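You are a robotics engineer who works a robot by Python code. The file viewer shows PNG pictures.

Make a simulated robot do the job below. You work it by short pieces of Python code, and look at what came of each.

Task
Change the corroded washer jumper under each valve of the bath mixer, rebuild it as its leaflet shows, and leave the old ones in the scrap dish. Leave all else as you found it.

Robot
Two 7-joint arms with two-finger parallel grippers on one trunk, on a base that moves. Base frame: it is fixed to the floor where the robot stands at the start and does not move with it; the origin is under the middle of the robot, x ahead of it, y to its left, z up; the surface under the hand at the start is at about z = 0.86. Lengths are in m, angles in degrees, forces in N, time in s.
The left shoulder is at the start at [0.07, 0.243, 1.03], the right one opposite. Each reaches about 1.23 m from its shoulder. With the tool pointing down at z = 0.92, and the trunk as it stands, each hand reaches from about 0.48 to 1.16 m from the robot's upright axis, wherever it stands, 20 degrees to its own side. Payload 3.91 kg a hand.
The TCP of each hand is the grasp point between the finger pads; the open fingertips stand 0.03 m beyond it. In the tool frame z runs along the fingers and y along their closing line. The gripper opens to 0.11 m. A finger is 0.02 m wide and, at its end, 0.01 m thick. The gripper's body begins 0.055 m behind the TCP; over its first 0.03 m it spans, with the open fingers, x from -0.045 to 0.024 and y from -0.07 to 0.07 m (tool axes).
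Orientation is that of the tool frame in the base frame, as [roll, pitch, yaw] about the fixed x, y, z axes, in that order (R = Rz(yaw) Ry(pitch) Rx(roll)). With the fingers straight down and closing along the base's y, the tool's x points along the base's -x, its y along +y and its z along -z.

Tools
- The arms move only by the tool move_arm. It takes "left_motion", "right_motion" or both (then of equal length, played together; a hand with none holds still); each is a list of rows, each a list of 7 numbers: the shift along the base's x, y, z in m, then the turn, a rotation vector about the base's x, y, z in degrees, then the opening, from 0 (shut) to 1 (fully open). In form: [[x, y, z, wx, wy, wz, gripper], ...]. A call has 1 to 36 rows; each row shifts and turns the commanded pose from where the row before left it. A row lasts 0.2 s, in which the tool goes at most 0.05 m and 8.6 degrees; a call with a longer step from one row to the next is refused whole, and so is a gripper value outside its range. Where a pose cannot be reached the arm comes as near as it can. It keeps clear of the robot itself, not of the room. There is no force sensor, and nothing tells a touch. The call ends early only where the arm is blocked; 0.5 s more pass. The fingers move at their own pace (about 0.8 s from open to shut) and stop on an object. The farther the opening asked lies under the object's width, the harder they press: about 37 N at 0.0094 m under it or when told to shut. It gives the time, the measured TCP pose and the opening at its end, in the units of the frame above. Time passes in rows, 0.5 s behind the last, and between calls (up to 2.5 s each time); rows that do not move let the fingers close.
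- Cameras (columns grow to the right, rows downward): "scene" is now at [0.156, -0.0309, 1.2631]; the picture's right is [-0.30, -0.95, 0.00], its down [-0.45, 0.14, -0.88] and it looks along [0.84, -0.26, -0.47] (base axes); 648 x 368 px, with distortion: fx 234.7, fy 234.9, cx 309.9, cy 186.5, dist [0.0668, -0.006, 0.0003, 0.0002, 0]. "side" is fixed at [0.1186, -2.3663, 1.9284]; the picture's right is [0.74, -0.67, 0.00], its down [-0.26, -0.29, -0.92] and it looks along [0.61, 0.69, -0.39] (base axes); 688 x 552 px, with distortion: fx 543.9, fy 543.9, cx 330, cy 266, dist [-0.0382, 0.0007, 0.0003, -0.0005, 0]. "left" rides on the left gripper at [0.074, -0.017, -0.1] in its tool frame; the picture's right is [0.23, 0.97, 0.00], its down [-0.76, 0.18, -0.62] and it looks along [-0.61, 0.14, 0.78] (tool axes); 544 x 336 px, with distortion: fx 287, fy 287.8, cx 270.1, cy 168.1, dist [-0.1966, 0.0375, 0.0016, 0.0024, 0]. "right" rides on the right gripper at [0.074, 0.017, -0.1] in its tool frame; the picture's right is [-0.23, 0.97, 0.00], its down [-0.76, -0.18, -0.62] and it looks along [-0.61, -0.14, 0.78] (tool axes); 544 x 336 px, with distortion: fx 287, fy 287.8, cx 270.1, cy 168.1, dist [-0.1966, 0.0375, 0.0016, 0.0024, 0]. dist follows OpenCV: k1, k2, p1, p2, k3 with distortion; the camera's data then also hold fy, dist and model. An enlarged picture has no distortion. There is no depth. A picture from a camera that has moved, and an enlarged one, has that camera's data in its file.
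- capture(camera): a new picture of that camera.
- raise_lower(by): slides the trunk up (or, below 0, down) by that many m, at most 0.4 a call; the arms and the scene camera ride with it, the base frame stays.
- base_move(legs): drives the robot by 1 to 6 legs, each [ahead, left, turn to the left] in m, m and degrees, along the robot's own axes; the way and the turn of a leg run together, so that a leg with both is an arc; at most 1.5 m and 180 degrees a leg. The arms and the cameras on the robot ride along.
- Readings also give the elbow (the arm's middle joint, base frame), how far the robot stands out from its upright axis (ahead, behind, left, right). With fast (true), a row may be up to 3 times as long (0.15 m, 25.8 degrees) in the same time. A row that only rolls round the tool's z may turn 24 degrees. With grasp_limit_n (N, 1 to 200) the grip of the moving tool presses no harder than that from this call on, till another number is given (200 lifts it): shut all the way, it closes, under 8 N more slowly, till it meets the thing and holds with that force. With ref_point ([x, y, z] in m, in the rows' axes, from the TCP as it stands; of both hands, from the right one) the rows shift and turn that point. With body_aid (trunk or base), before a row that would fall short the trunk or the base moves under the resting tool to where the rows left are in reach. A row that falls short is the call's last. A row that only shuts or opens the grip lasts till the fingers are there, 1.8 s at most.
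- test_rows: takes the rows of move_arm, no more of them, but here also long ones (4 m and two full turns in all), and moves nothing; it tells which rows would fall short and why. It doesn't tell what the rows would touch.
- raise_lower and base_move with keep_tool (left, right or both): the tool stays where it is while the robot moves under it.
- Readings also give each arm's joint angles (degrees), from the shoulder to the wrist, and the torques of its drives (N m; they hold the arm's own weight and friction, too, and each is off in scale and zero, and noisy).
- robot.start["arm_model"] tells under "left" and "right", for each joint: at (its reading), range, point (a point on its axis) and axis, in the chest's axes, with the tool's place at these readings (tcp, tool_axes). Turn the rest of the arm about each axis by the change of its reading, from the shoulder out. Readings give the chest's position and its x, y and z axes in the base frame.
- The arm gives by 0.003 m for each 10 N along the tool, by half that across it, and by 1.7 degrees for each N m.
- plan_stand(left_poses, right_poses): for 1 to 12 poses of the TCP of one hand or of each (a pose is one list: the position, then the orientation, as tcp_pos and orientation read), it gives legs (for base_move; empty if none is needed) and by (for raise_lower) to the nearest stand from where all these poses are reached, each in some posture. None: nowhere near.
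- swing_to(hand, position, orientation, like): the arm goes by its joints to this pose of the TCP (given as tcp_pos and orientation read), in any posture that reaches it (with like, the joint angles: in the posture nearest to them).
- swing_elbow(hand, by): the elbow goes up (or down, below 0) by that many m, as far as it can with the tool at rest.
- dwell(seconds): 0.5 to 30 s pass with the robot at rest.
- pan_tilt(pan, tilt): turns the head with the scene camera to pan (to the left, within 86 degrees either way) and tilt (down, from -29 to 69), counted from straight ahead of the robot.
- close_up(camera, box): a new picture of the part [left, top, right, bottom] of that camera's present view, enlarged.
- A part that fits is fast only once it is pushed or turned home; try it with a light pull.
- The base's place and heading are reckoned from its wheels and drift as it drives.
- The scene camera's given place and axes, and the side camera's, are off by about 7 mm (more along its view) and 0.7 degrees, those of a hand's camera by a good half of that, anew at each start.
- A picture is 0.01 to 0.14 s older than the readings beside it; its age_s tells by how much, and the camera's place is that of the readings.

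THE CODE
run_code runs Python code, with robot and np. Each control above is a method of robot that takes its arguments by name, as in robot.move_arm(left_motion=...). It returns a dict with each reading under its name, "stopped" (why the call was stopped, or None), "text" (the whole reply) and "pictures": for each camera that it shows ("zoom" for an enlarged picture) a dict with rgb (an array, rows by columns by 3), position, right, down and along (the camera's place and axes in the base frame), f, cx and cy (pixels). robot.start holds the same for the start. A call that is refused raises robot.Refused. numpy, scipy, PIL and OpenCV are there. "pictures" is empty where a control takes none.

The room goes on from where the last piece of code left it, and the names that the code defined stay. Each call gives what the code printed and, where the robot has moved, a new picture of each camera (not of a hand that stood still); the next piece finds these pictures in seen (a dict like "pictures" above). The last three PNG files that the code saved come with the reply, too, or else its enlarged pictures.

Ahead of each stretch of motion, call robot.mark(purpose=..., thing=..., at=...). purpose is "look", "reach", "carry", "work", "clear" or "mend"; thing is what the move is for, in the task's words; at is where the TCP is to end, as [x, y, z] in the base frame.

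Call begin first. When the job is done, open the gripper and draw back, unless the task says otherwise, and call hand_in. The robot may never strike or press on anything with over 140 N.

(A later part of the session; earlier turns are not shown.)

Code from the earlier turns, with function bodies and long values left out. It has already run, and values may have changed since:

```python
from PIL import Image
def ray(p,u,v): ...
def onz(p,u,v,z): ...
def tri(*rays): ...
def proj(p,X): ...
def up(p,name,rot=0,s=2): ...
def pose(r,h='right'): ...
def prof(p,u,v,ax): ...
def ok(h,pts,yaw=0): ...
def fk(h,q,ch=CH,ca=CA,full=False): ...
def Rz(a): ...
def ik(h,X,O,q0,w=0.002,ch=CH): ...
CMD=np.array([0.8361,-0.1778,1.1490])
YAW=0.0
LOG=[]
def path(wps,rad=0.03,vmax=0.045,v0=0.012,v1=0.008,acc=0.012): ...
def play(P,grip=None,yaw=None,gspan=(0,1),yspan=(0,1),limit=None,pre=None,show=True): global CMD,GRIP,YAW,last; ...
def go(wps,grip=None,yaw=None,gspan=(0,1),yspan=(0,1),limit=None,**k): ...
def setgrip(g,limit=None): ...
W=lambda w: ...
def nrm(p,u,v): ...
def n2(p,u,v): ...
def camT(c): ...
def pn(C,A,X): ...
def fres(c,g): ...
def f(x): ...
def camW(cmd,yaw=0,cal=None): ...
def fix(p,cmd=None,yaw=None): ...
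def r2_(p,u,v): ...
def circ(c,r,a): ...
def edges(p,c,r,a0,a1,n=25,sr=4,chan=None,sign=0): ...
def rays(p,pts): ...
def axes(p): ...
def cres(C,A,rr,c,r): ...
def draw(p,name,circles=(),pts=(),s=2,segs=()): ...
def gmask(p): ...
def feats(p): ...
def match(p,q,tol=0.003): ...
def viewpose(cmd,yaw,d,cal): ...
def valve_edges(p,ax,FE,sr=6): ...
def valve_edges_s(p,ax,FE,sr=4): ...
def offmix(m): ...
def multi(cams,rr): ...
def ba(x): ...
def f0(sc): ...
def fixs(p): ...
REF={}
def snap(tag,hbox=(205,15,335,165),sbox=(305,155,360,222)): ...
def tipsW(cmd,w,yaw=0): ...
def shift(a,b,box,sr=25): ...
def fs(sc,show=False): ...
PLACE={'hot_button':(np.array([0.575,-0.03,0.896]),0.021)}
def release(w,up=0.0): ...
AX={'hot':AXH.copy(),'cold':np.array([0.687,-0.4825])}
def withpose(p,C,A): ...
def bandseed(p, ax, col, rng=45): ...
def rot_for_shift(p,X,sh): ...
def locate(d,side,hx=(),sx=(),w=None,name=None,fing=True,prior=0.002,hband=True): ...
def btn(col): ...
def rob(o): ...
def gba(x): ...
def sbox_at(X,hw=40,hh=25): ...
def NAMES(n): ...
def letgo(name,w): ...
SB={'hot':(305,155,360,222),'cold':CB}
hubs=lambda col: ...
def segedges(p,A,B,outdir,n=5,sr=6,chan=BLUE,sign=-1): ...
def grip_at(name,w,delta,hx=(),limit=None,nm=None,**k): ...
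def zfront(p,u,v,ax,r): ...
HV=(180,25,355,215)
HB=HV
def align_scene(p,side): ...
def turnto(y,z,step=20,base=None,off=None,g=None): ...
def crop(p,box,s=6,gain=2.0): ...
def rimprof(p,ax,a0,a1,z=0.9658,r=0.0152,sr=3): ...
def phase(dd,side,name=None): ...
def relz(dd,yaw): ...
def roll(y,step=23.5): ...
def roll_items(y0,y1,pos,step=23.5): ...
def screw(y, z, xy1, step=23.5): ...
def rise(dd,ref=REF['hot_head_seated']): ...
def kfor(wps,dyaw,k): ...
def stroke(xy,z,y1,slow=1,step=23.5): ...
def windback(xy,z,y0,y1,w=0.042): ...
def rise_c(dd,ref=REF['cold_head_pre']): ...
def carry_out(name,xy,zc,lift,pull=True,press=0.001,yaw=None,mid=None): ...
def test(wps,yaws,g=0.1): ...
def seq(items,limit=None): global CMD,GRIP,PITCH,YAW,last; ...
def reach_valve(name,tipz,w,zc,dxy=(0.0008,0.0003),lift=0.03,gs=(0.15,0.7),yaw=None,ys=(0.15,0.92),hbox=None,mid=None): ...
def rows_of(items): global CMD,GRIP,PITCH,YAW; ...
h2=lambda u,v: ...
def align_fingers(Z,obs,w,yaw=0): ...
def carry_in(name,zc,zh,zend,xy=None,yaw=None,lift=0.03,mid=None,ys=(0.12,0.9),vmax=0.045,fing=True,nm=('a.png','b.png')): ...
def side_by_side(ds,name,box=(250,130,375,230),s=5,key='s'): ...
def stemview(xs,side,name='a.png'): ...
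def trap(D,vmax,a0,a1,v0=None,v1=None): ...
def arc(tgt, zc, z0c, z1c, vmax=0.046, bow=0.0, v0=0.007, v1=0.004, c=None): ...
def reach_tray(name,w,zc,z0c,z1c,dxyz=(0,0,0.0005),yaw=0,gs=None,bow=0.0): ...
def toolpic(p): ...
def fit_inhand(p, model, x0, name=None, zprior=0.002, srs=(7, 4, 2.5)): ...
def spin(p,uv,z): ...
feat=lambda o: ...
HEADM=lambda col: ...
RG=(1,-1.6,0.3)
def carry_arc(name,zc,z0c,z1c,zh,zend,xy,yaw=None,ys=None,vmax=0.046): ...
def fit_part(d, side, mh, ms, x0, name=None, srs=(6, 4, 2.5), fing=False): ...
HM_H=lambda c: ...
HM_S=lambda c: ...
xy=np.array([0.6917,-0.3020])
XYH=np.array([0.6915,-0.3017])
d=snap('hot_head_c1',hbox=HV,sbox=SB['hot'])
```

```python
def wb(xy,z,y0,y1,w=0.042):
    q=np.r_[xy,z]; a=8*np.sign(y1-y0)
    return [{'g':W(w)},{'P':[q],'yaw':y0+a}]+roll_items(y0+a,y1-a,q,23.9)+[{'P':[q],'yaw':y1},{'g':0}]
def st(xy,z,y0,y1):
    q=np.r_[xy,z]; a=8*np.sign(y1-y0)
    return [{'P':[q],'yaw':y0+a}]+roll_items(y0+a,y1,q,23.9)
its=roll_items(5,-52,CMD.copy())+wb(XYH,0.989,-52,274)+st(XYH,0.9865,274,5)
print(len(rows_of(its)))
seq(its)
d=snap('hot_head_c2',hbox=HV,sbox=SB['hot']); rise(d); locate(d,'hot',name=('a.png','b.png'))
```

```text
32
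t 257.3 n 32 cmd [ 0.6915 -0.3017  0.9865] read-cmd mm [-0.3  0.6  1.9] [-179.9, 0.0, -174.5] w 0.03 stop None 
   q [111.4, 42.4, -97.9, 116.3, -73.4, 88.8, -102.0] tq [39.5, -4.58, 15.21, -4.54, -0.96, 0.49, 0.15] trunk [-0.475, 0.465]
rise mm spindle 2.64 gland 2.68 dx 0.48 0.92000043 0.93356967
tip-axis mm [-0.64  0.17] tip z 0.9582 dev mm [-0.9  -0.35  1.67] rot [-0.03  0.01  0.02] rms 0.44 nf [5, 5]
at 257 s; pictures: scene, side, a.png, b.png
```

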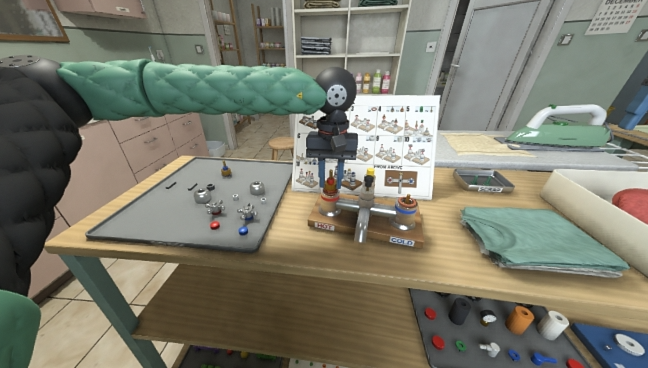

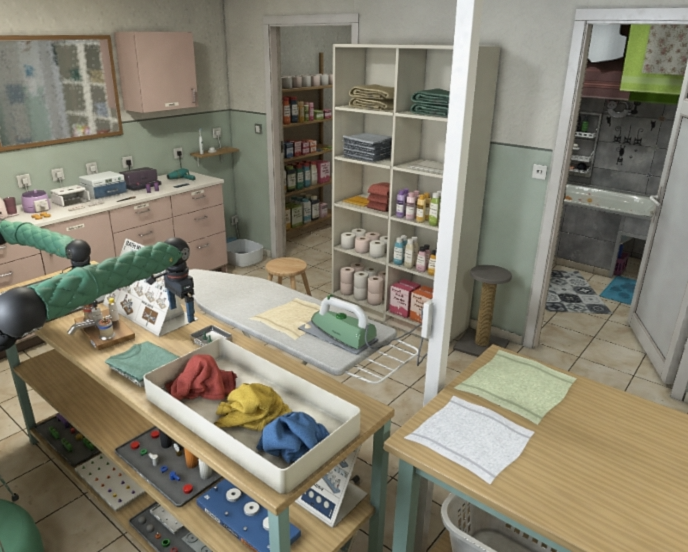

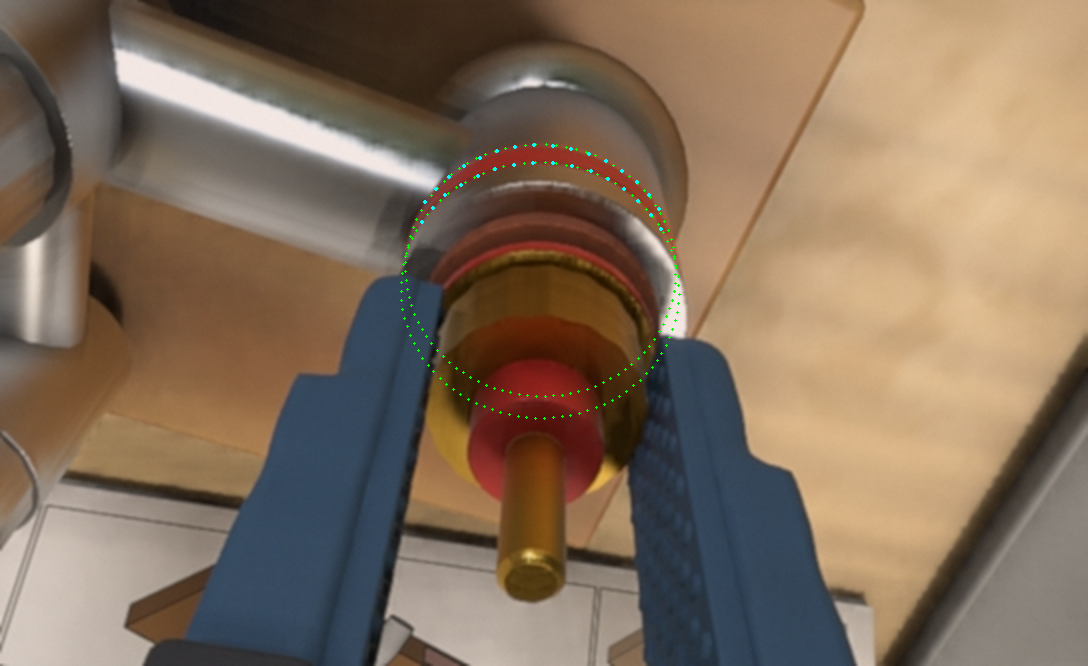

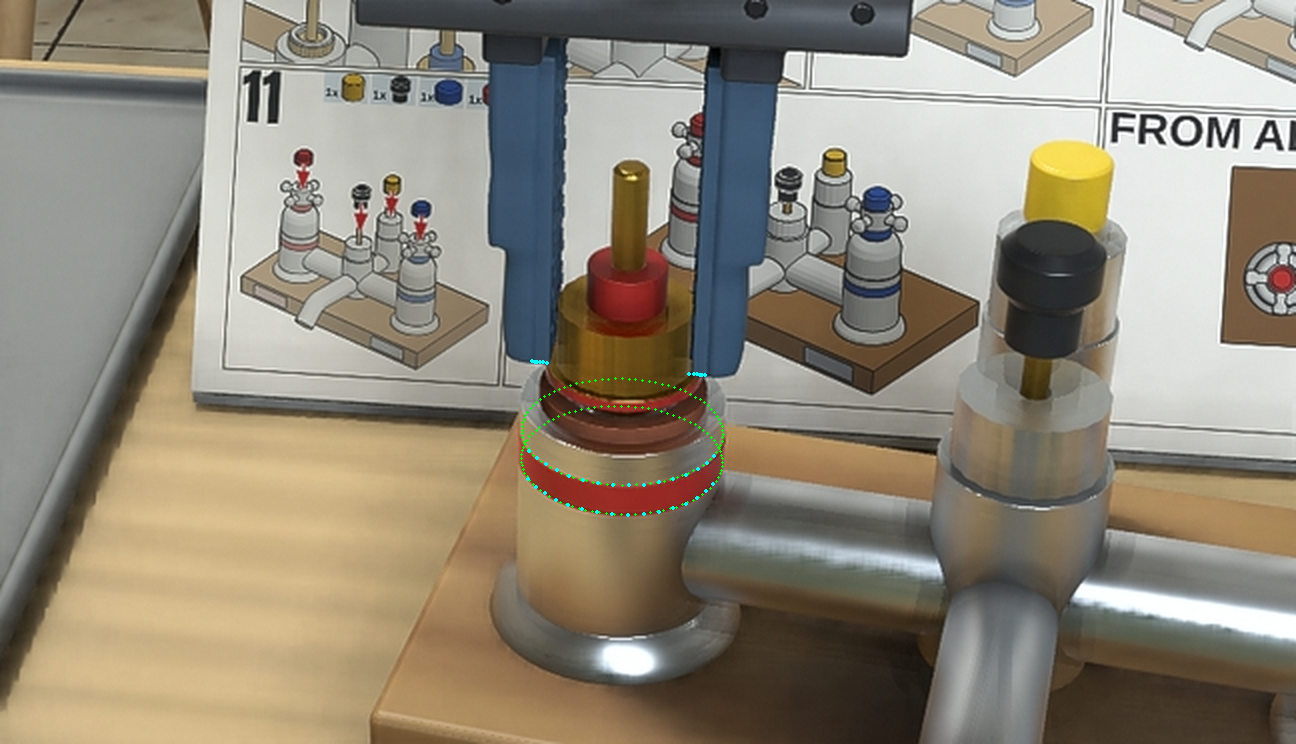

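```python
its=roll_items(5,-52,CMD.copy())+wb(XYH,0.9863,-52,274)+st(XYH,0.9842,274,5)
seq(its)
d=snap('hot_head_c3',hbox=HV,sbox=SB['hot']); rise(d); locate(d,'hot',name=('a.png','b.png'))
```

```text
t 264.9 n 32 cmd [ 0.6915 -0.3017  0.9842] read-cmd mm [-0.4 -0.1  0.7] [-180.0, 0.3, -174.7] w 0.0299 stop None 
   q [111.0, 42.4, -97.7, 116.5, -74.0, 88.8, -102.2] tq [39.43, -6.28, 19.63, -4.08, -0.18, 1.02, 0.29] trunk [-0.475, 0.465]
rise mm spindle 1.04 gland 1.20 dx 0.27 0.9603789 0.946854
tip-axis mm [0.41 0.34] tip z 0.9550 dev mm [ 0.15 -0.18  0.75] rot [-0.02 -0.02  0.02] rms 0.37 nf [5, 5]
at 265 s; pictures: scene, left, side, a.png, b.png
```

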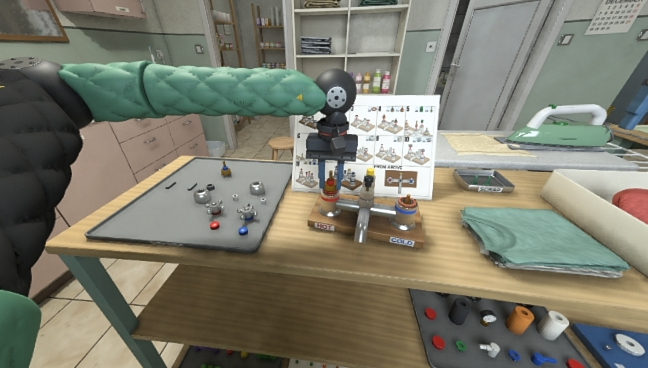

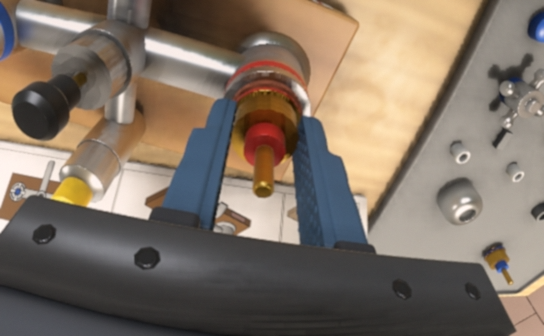

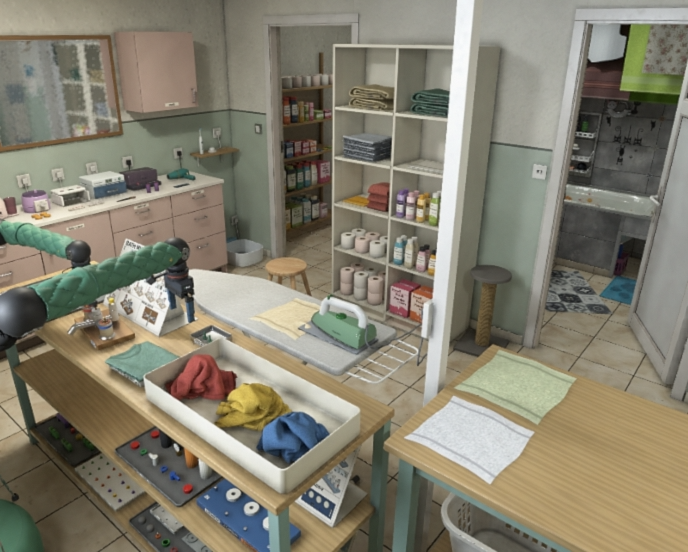

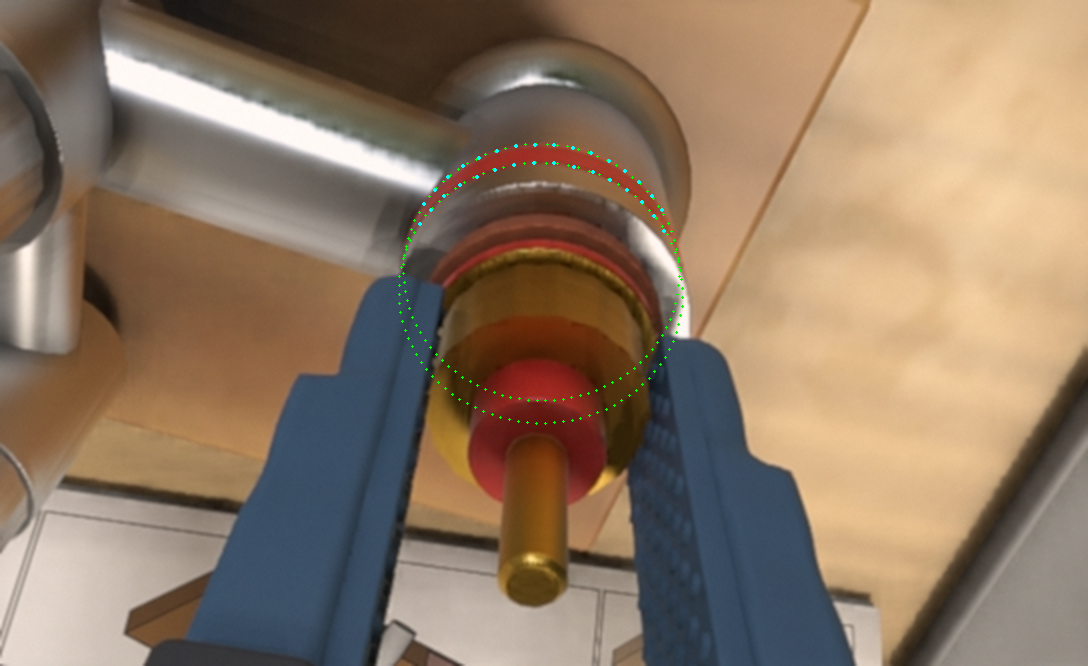

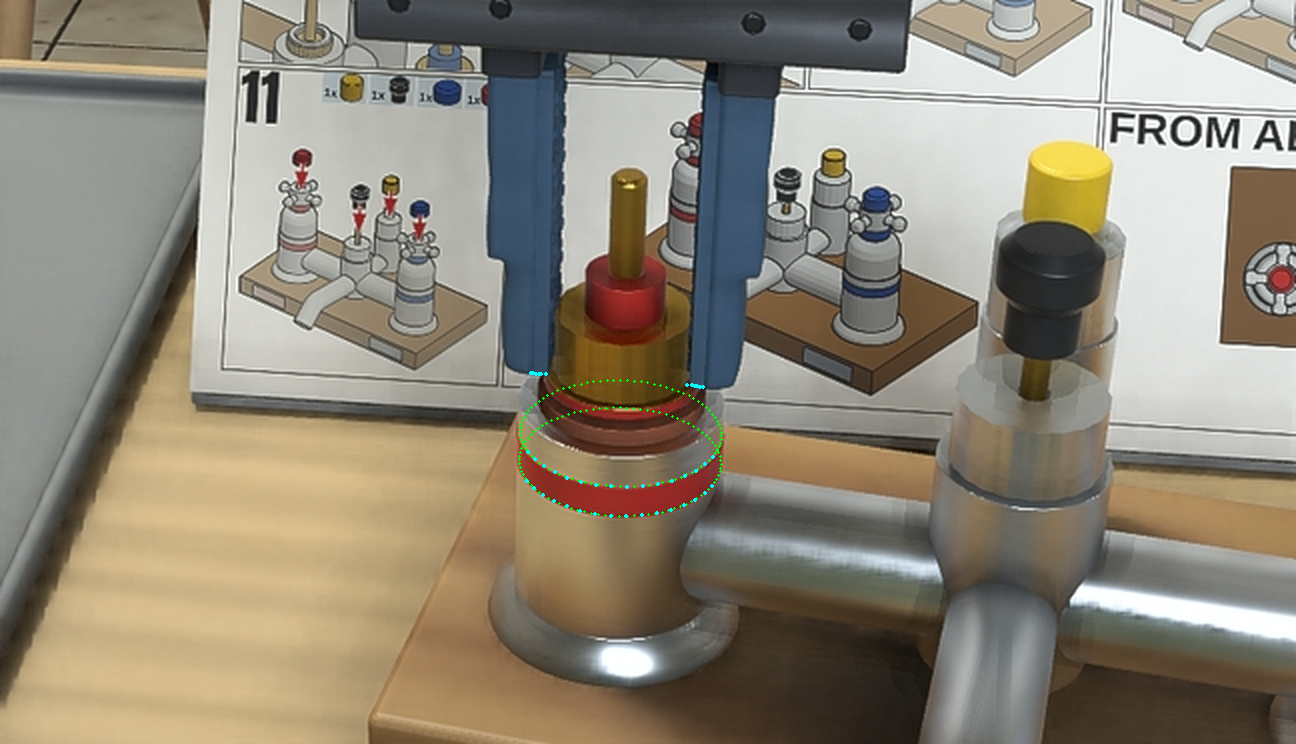

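```python
its=roll_items(5,-52,CMD.copy())+wb(XYH,0.9847,-52,190)+st(XYH,0.9832,190,40)+[{'P':[np.r_[XYH,0.9832]]*2,'yaw':20}]
seq(its)
d=snap('hot_head_c4',hbox=HV,sbox=SB['hot']); rise(d); locate(d,'hot'); up(d['h'],'a.png'); up(d['s'],'b.png')
```

```text
t 271.2 n 26 cmd [ 0.6915 -0.3017  0.9832] read-cmd mm [-0.8  0.   1.6] [-179.8, 0.0, -159.5] w 0.03 stop None 
   q [111.7, 42.4, -98.6, 116.5, -73.5, 88.2, -87.0] tq [39.71, -2.85, 16.39, -5.98, -0.88, 0.74, 0.61] trunk [-0.475, 0.465]
rise mm spindle -0.01 gland -0.03 dx 0.02 0.95801866 0.8653727
tip-axis mm [-0.14  0.16] tip z 0.9549 dev mm [-0.39 -0.35  1.67] rot [-0.04  0.03  0.02] rms 0.43 nf [5, 5]
at 271 s; pictures: scene, left, side, a.png, b.png
```

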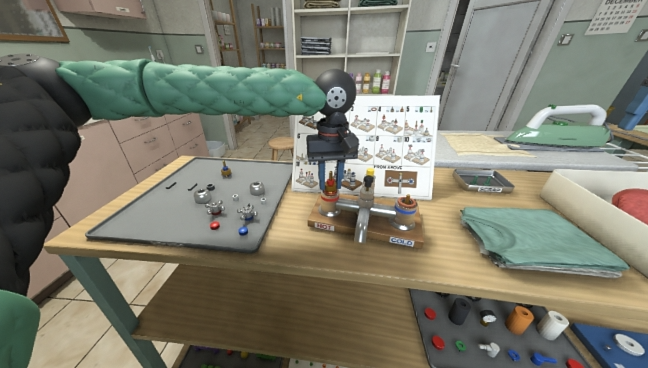

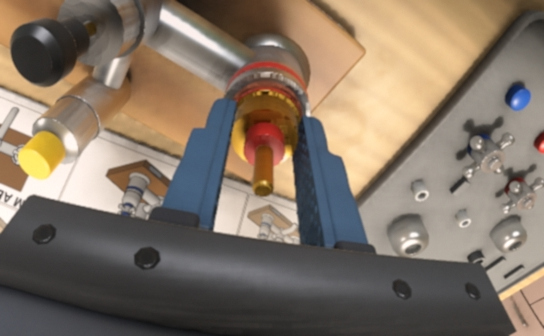

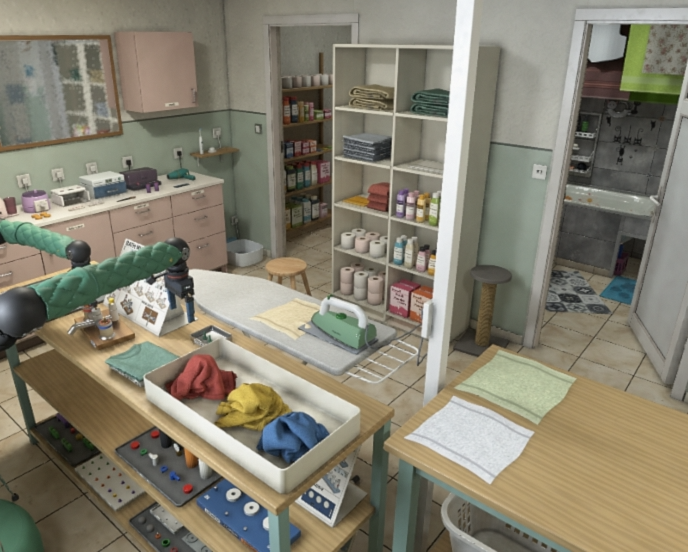

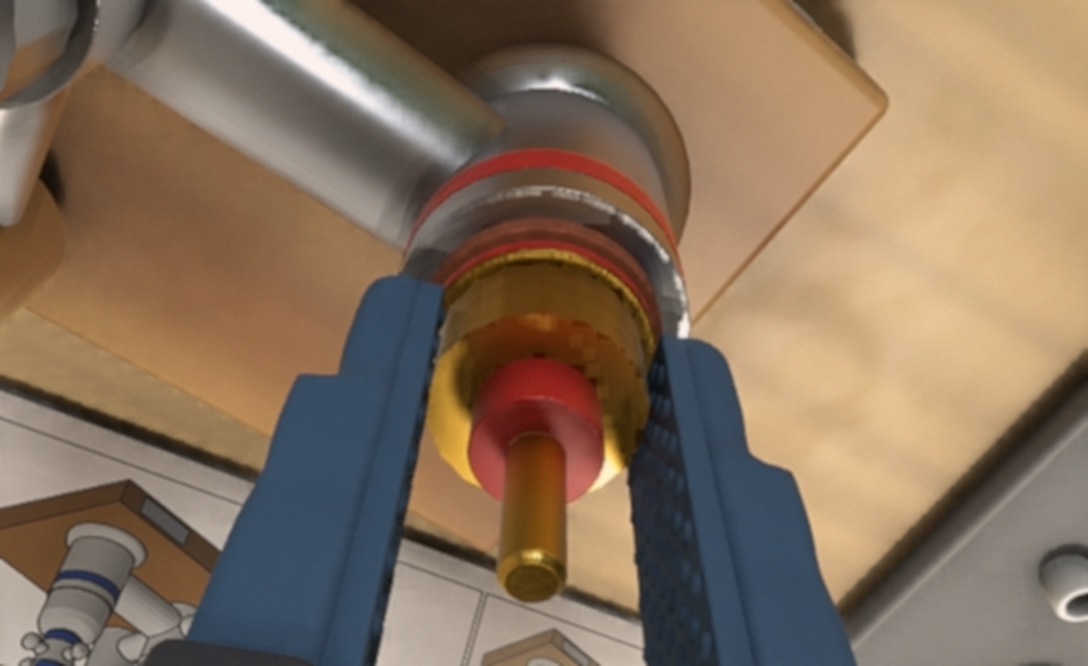

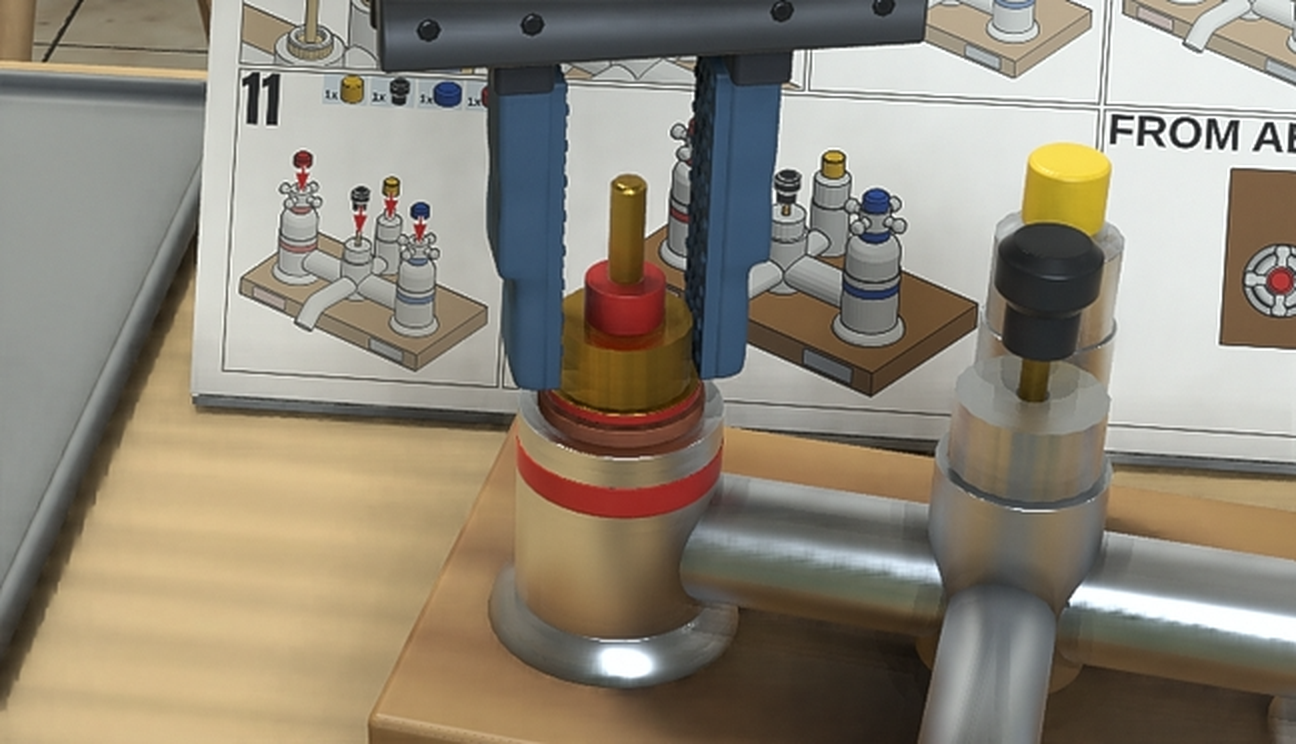

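```python
seq([{'P':[CMD.copy()]*3,'yaw':2}])
d=snap('hot_head_c5',hbox=HV,sbox=SB['hot']); rise(d); locate(d,'hot')
Image.fromarray(np.hstack([crop(REF[k]['h'],(190,100,350,325),3,1.3) for k in ('hot_head_seated','hot_head_c4','hot_head_c5')])).save('a.png')
for l in LOG:
    pass
print([(round(l[1]),round(float((l[3][2]+180-l[1]+180)%360-180),1),l[6][6]) for l in LOG if abs(l[0][1]+0.302)<0.003 and abs(l[4]-0.030)<0.001])
```

```text
t 272.1 n 3 cmd [ 0.6915 -0.3017  0.9832] read-cmd mm [-0.8  0.1  1.5] [-179.9, 0.1, -177.1] w 0.03 stop None 
   q [110.5, 42.5, -97.3, 116.5, -73.9, 89.0, -104.5] tq [38.22, -4.46, 16.39, -3.3, -0.95, 0.69, -0.12] trunk [-0.475, 0.465]
rise mm spindle -0.12 gland -0.18 dx -0.22 0.98100674 0.97860885
tip-axis mm [-0.16  0.25] tip z 0.9548 dev mm [-0.42 -0.26  1.63] rot [-0.06  0.03  0.03] rms 0.44 nf [5, 5]
[(0, 0.4, np.float64(0.21)), (0, 0.4, np.float64(-0.05)), (20, -0.1, np.float64(0.11)), (31, 0.0, np.float64(0.31)), (100, 0.2, np.float64(0.06)), (190, 0.2, np.float64(-0.04)), (272, 0.6, np.float64(0.12)), (-50, 0.2, np.float64(0.27)), (70, 0.3, np.float64(-0.11)), (190, 0.4, np.float64(-0.31)), (274, 0.2, np.float64(0.29)), (0, 0.2, np.float64(0.18)), (0, 0.1, np.float64(0.09)), (100, 0.2, np.float64(0.0)), (190, 0.6, np.float64(-0.05)), (274, 0.6, np.float64(0.03)), (-52, 0.2, np.float64(0.1)), (10, 0.2, np.float64(-0.13)), (100, 0.1, np.float64(0.03)), (190, 0.6, np.float64(0.09)), (190, 0.6, np.float64(0.24)), (190, 0.5, np.float64(-0.06)), (190, 0.5, np.float64(0.07)), (190, 0.5, np.float64(-0.06)), (5, 0.2, np.float64(0.28)), (5, 0.5, np.float64(0.15)), (5, 0.3, np.float64(0.29)), (20, 0.5, np.float64(0.61)), (2, 0.9, np.float64(-0.12))]
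at 272 s; pictures: scene, left, side, a.png
```

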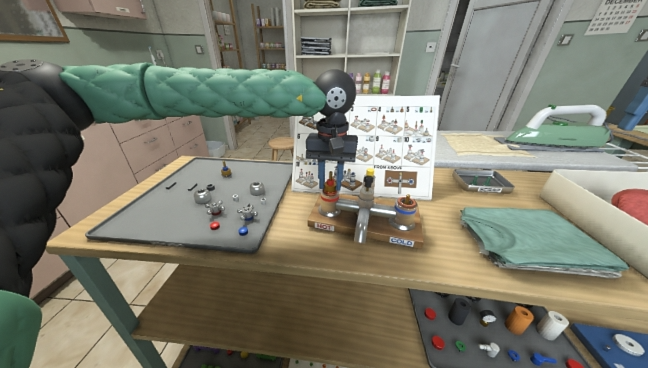

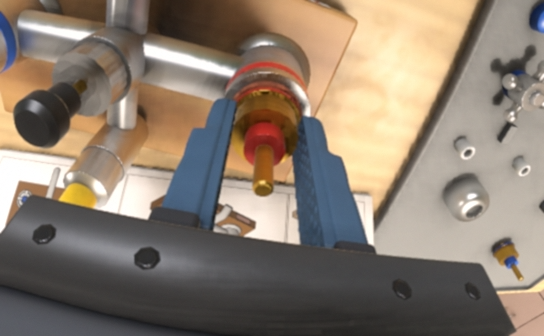

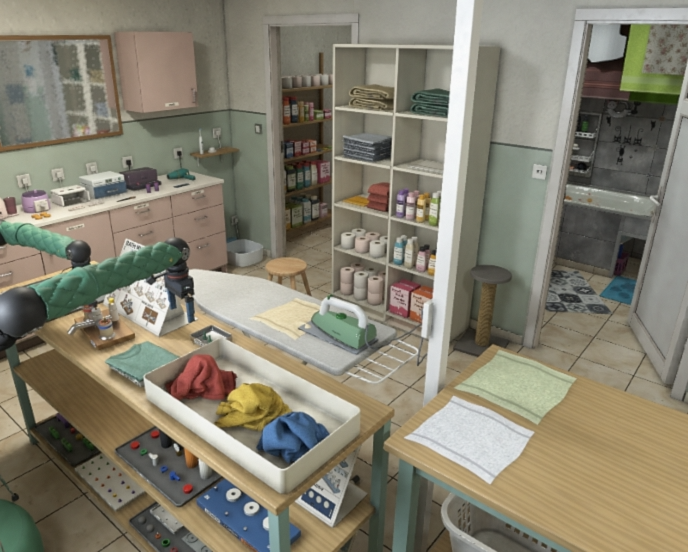

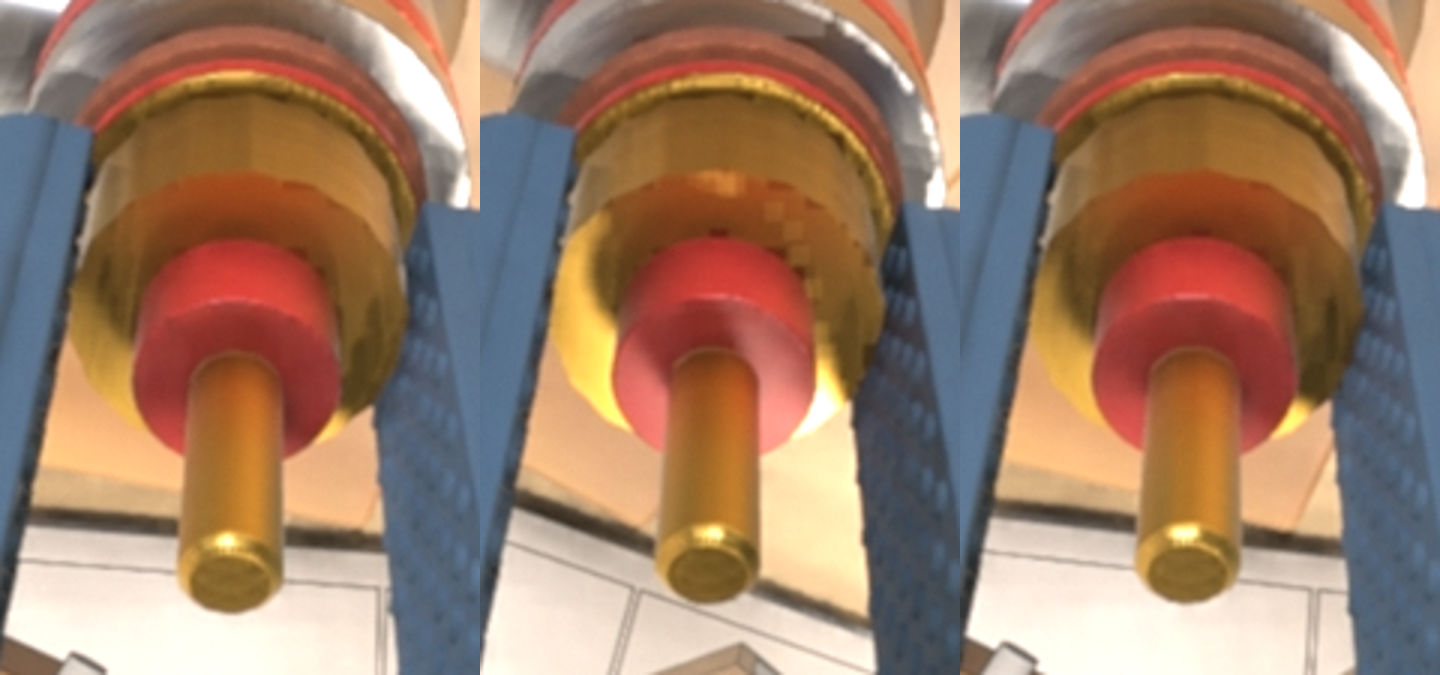

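```python
seq([{'P':[CMD.copy()]*2,'yaw':-10}])
d=snap('hot_head_c6',hbox=HV,sbox=SB['hot']); rise(d); locate(d,'hot')
Image.fromarray(np.hstack([crop(REF[k]['h'],(190,100,350,325),3,1.3) for k in ('hot_head_c4','hot_head_c5','hot_head_c6')])).save('a.png')
```

```text
t 272.8 n 2 cmd [ 0.6915 -0.3017  0.9832] read-cmd mm [-0.7  0.2  1.5] [-179.9, -0.1, 171.1] w 0.03 stop None 
   q [109.4, 42.6, -95.9, 116.4, -74.3, 89.9, -116.0] tq [38.14, -4.58, 16.48, -5.18, -0.61, 0.69, -0.17] trunk [-0.475, 0.465]
rise mm spindle -0.14 gland -0.21 dx -0.27 0.9822426 0.9532814
tip-axis mm [-0.22  0.31] tip z 0.9550 dev mm [-0.49 -0.21  1.8 ] rot [-0.07  0.02  0.03] rms 0.43 nf [5, 5]
at 273 s; pictures: scene, left, side, a.png
```

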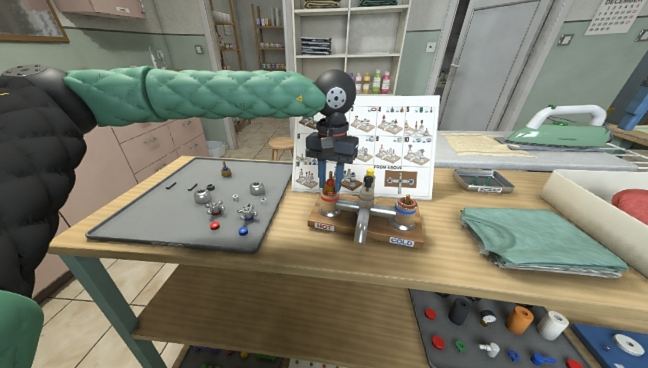

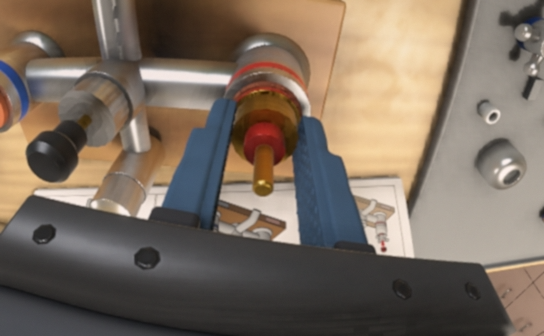

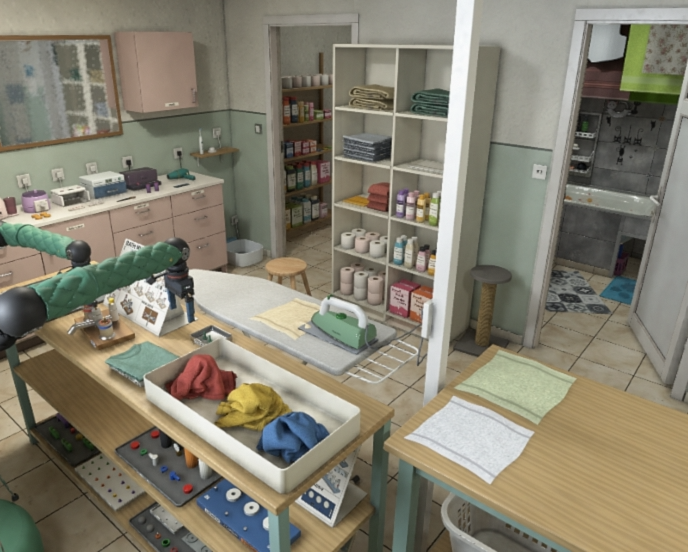

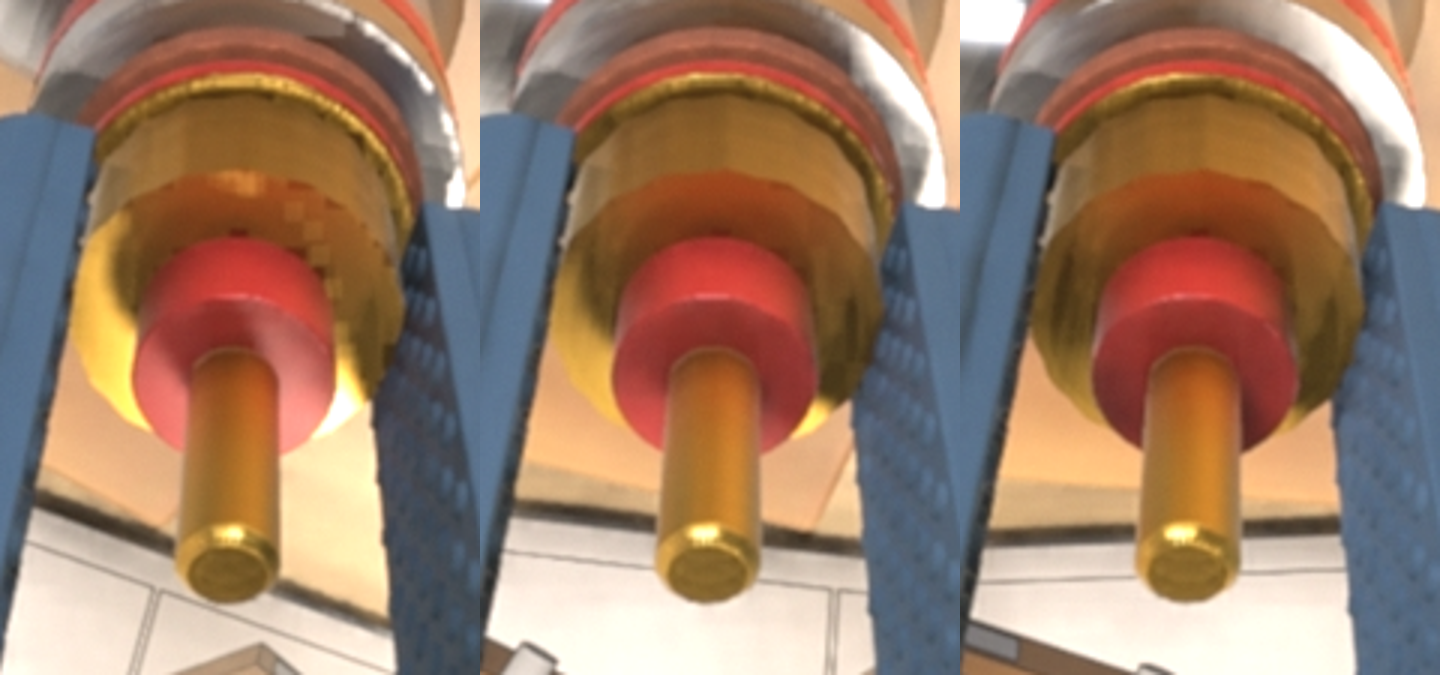

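```python
seq([{'P':[CMD.copy()]*2,'yaw':-22}])
d=snap('hot_head_c7',hbox=HV,sbox=SB['hot']); rise(d); locate(d,'hot')
Image.fromarray(np.hstack([crop(REF[k]['h'],(210,120,330,200),4,2.0) for k in ('hot_head_c5','hot_head_c6','hot_head_c7')])).save('a.png')
```

```text
t 273.5 n 2 cmd [ 0.6915 -0.3017  0.9832] read-cmd mm [-0.4  0.2  1.4] [-179.9, 0.0, 158.9] w 0.03 stop None 
   q [109.3, 42.6, -95.6, 116.3, -74.3, 90.2, -128.2] tq [40.14, -6.37, 18.92, -3.9, -0.95, 0.36, 0.05] trunk [-0.475, 0.465]
rise mm spindle 0.15 gland 7.31 dx -0.09 0.9656416 0.576578
tip-axis mm [0.14 0.22] tip z 0.9547 dev mm [-0.14 -0.3   1.52] rot [-0.07  0.    0.04] rms 0.48 nf [5, 5]
at 273 s; pictures: scene, left, side, a.png
```

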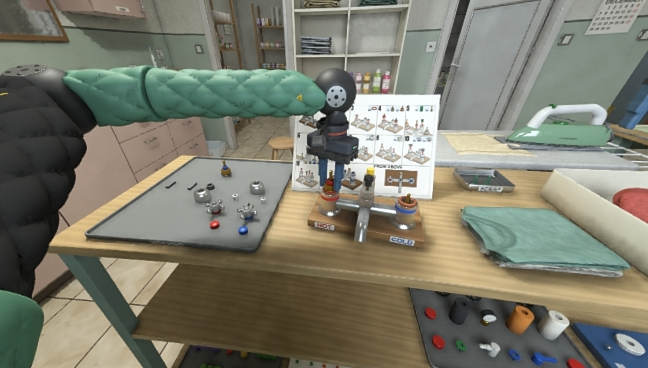

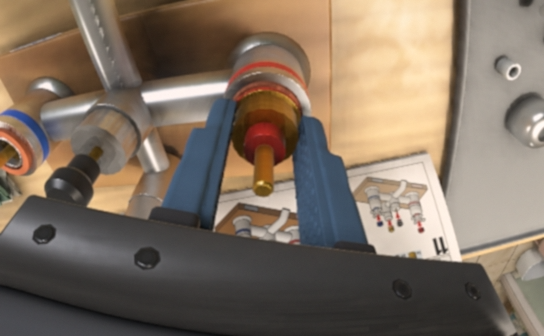

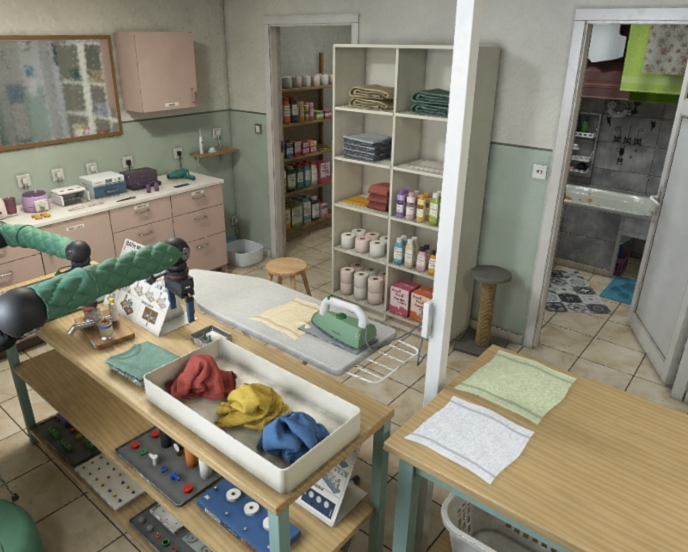

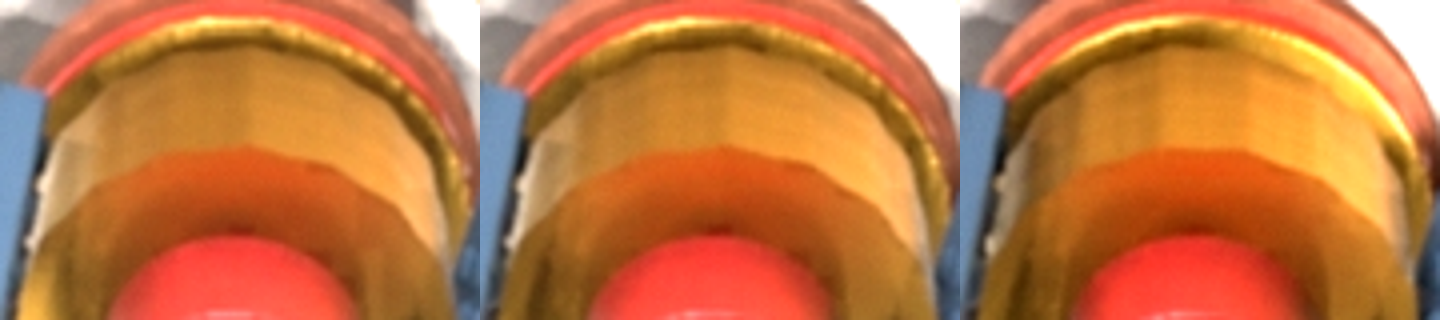

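```python
robot.mark(purpose='clear',thing=NAMES('hot_head'),at=list(CMD))
seq([{'g':W(0.046)}])
def reach_tray(name,w,zc,z0c,z1c,dxyz=(0,0,0.0),yaw=0,gs=None,bow=0.0,y0=None):
    tgt=PLACE[name][0]+dxyz; vmax=0.046
    robot.mark(purpose='reach',thing=NAMES(name),at=list(tgt))
    while True:
        P,sp=arc(tgt,zc,z0c,z1c,bow=bow,vmax=vmax); ys=(sp[0] if y0 is None else y0,min(sp[1]+0.1,1))
        if len(P)*(ys[1]-ys[0])*8.4>=abs(yaw-YAW): break
        vmax*=0.95
    seq([{'P':P,'g':W(w),'gs':gs or (sp[0]+0.1,sp[1]-0.1),'yaw':yaw,'ys':ys}])
    d=snap(name+'_re',hbox=HB,sbox=sbox_at(PLACE[name][0]-[0,0,.02]))
    up(d['h'],'a.png'); up(d['s'],'b.png'); return d
d=reach_tray('cold_head',0.046,1.052,1.036,0.955,yaw=90,y0=0.05,dxyz=(0,0.0003,0))
BG=(-1,0,1)
fit_inhand(d['h'],HEADM(BG),[0,0,-0.012],'a.png',srs=(6,4,2.5))
fit_inhand(REF['cold_head_seated']['h'],HEADM(BG),[0,0,-0.012],srs=(4,2.5)); print(REF['cold_head_seated']['tip']-[*AX['cold'],0.9419])
Image.fromarray(np.hstack([crop(REF[k]['h'],(190,100,350,325),3,1.0) for k in ('cold_head_seated','cold_head_left','cold_head_re')])).save('c.png')
```

```text
t 274.1 n 1 cmd [ 0.6915 -0.3017  0.9832] read-cmd mm [-0.5  0.3  0.8] [-179.9, -0.1, 158.4] w 0.0459 stop None 
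   q [109.3, 42.6, -95.6, 116.3, -74.3, 90.3, -128.8] tq [41.76, -7.24, 19.52, -3.56, -0.32, -0.26, 0.11] trunk [-0.475, 0.465]
t 279.8 n 23 cmd [0.828  0.0953 0.9042] read-cmd mm [-0.9  0.9  0.3] [179.9, -0.1, -89.6] w 0.0459 stop None 
   q [109.7, 63.5, -108.8, 93.2, -81.6, 88.0, -61.8] tq [37.45, -12.65, 19.24, -1.95, -0.37, 0.14, -0.06] trunk [-0.475, 0.465]
in hand mm [-0.76  0.61 -8.87] rms 1.44 [14, 8, 14]
in hand mm [ -0.17  -0.27 -12.  ] rms 1.26 [14, 9, 14]
[0.0005 0.0001 0.0117]
at 280 s; pictures: scene, left, side, b.png, a.png, c.png
```

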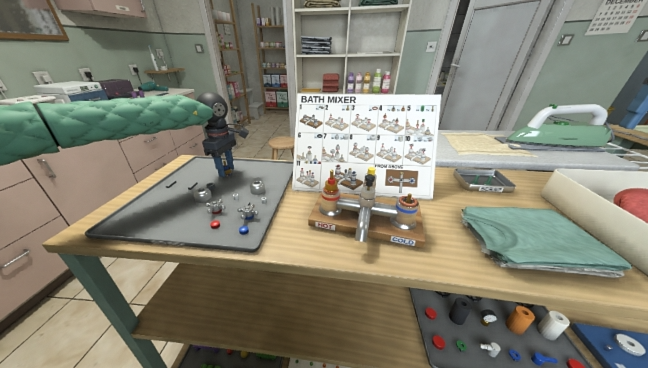

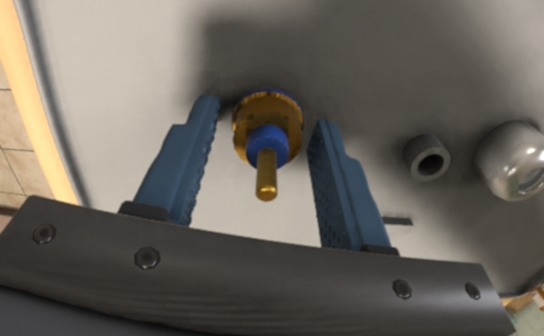

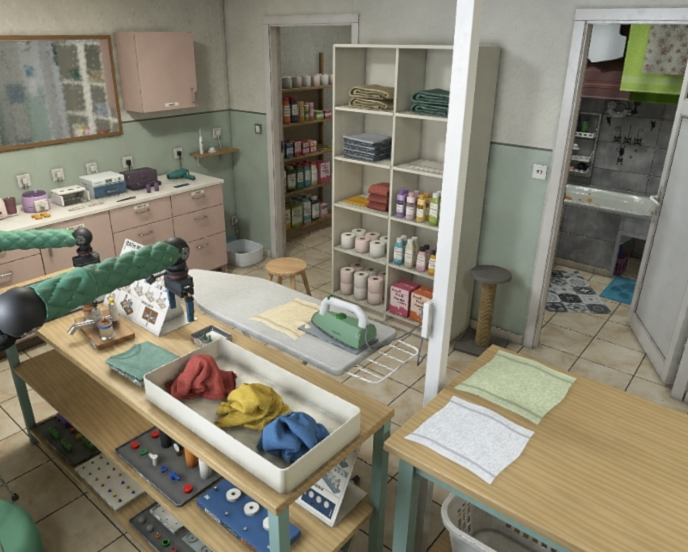

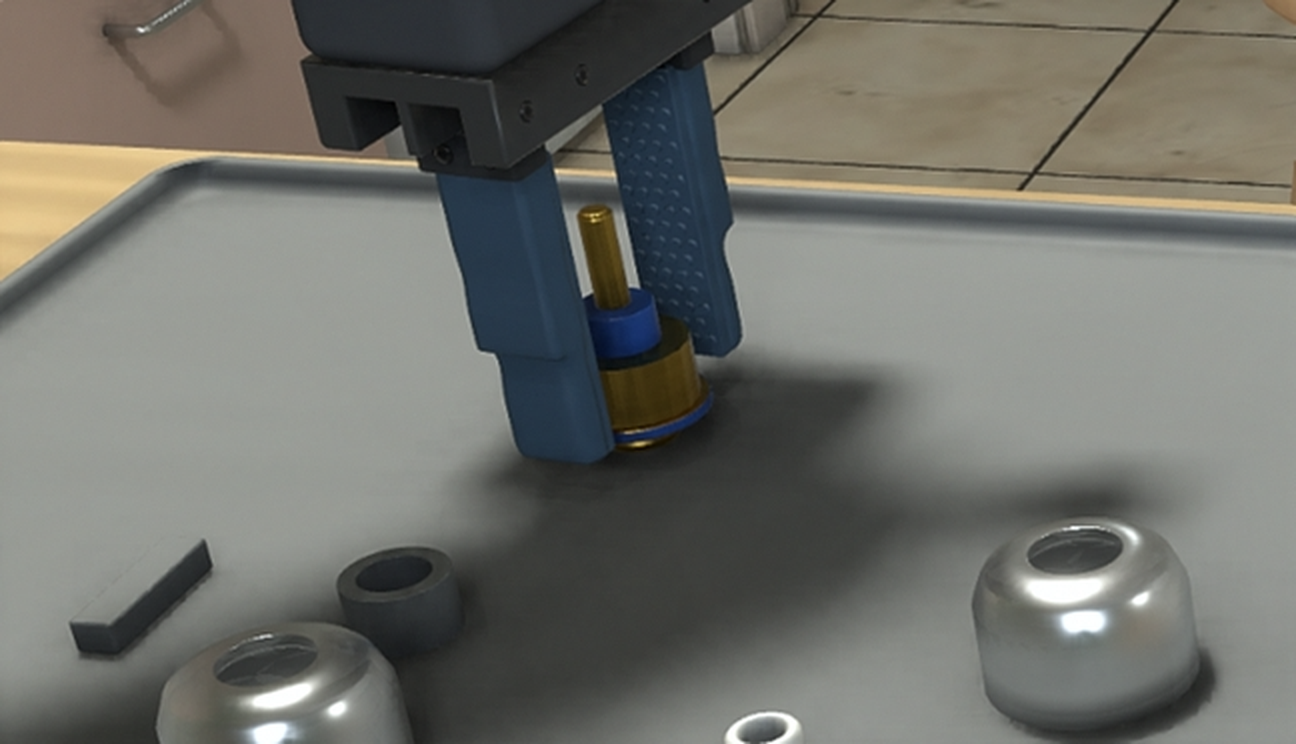

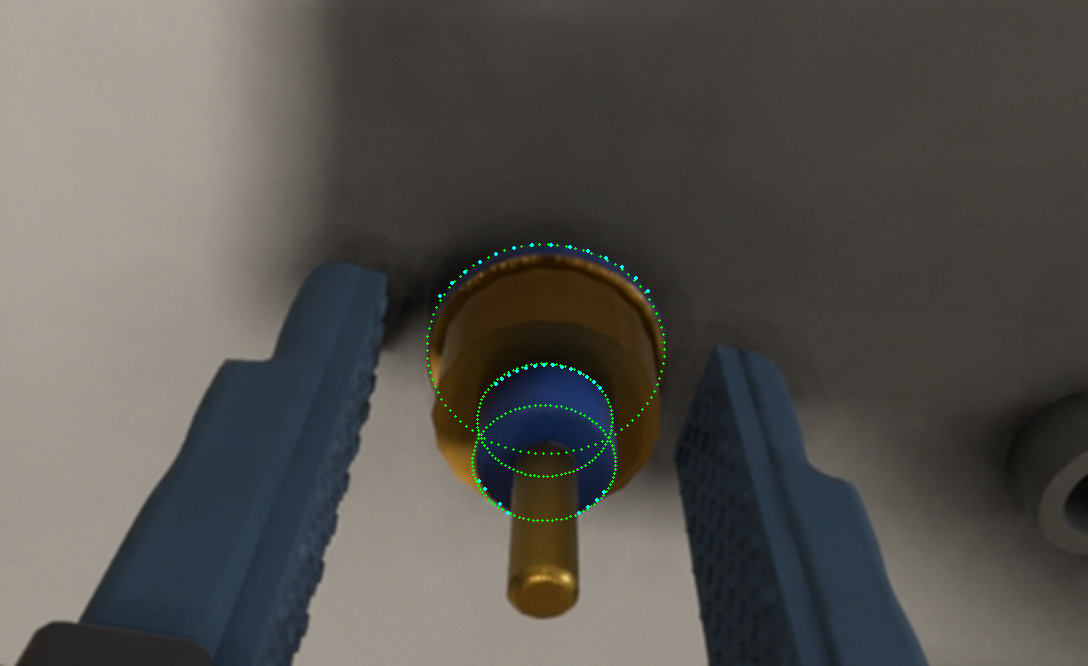

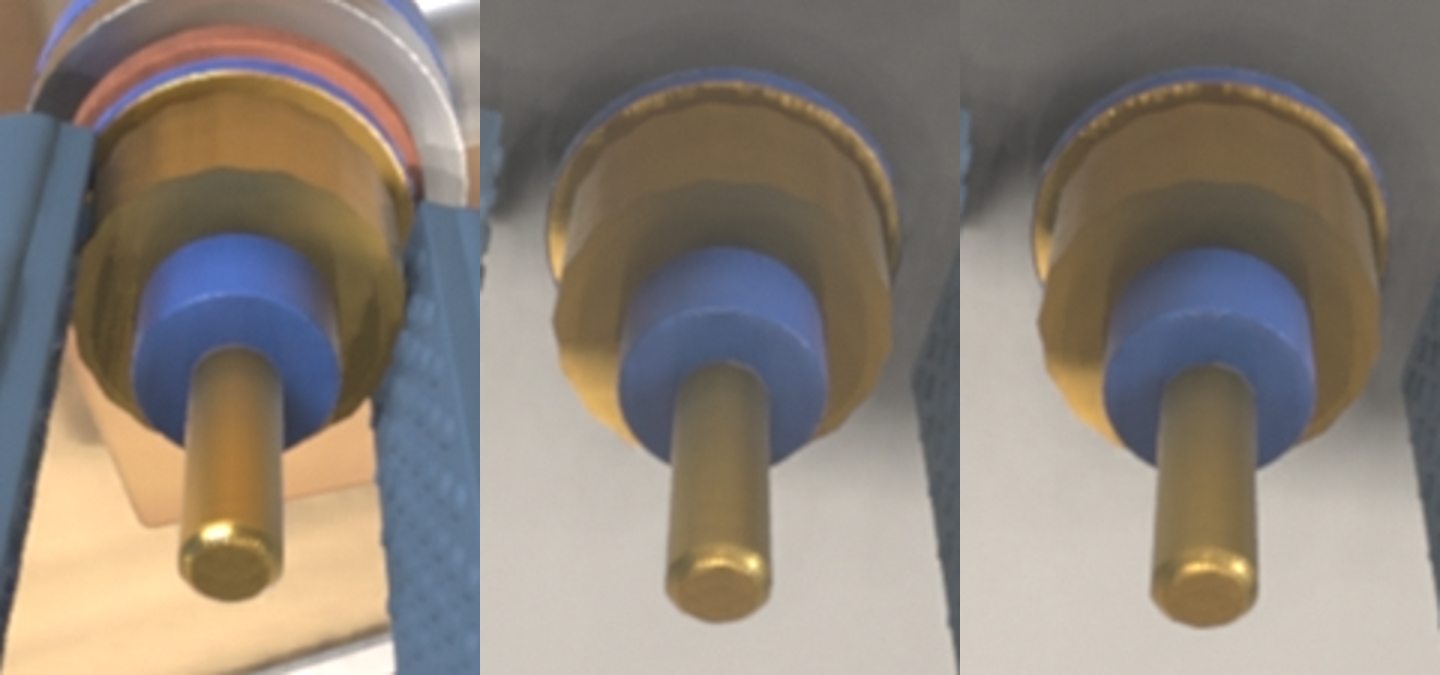

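```python
q=CMD+[-0.0005,0,0.002]
seq([{'P':[q],'g':W(0.040)}])
d=snap('cold_head_re2',hbox=HV,sbox=sbox_at(PLACE['cold_head'][0]-[0,0,.02]))
x=fit_inhand(d['h'],HEADM(BG),[0,0,-0.0115],'a.png',srs=(6,4,2.5))
Image.fromarray(np.hstack([crop(REF[k]['h'],(190,100,350,325),3,1.0) for k in ('cold_head_seated','cold_head_re','cold_head_re2')])).save('c.png')
```

```text
t 280.6 n 1 cmd [0.8275 0.0953 0.9062] read-cmd mm [-0.3  1.4  1.4] [179.9, -0.2, -89.6] w 0.0398 stop None 
   q [109.8, 63.5, -108.7, 93.1, -81.5, 88.3, -61.9] tq [39.32, -11.93, 19.62, -2.73, -0.23, 0.19, 0.24] trunk [-0.475, 0.465]
in hand mm [-1.48  0.78 -9.03] rms 0.86 [14, 1, 14]
at 281 s; pictures: scene, left, side, a.png, c.png
```

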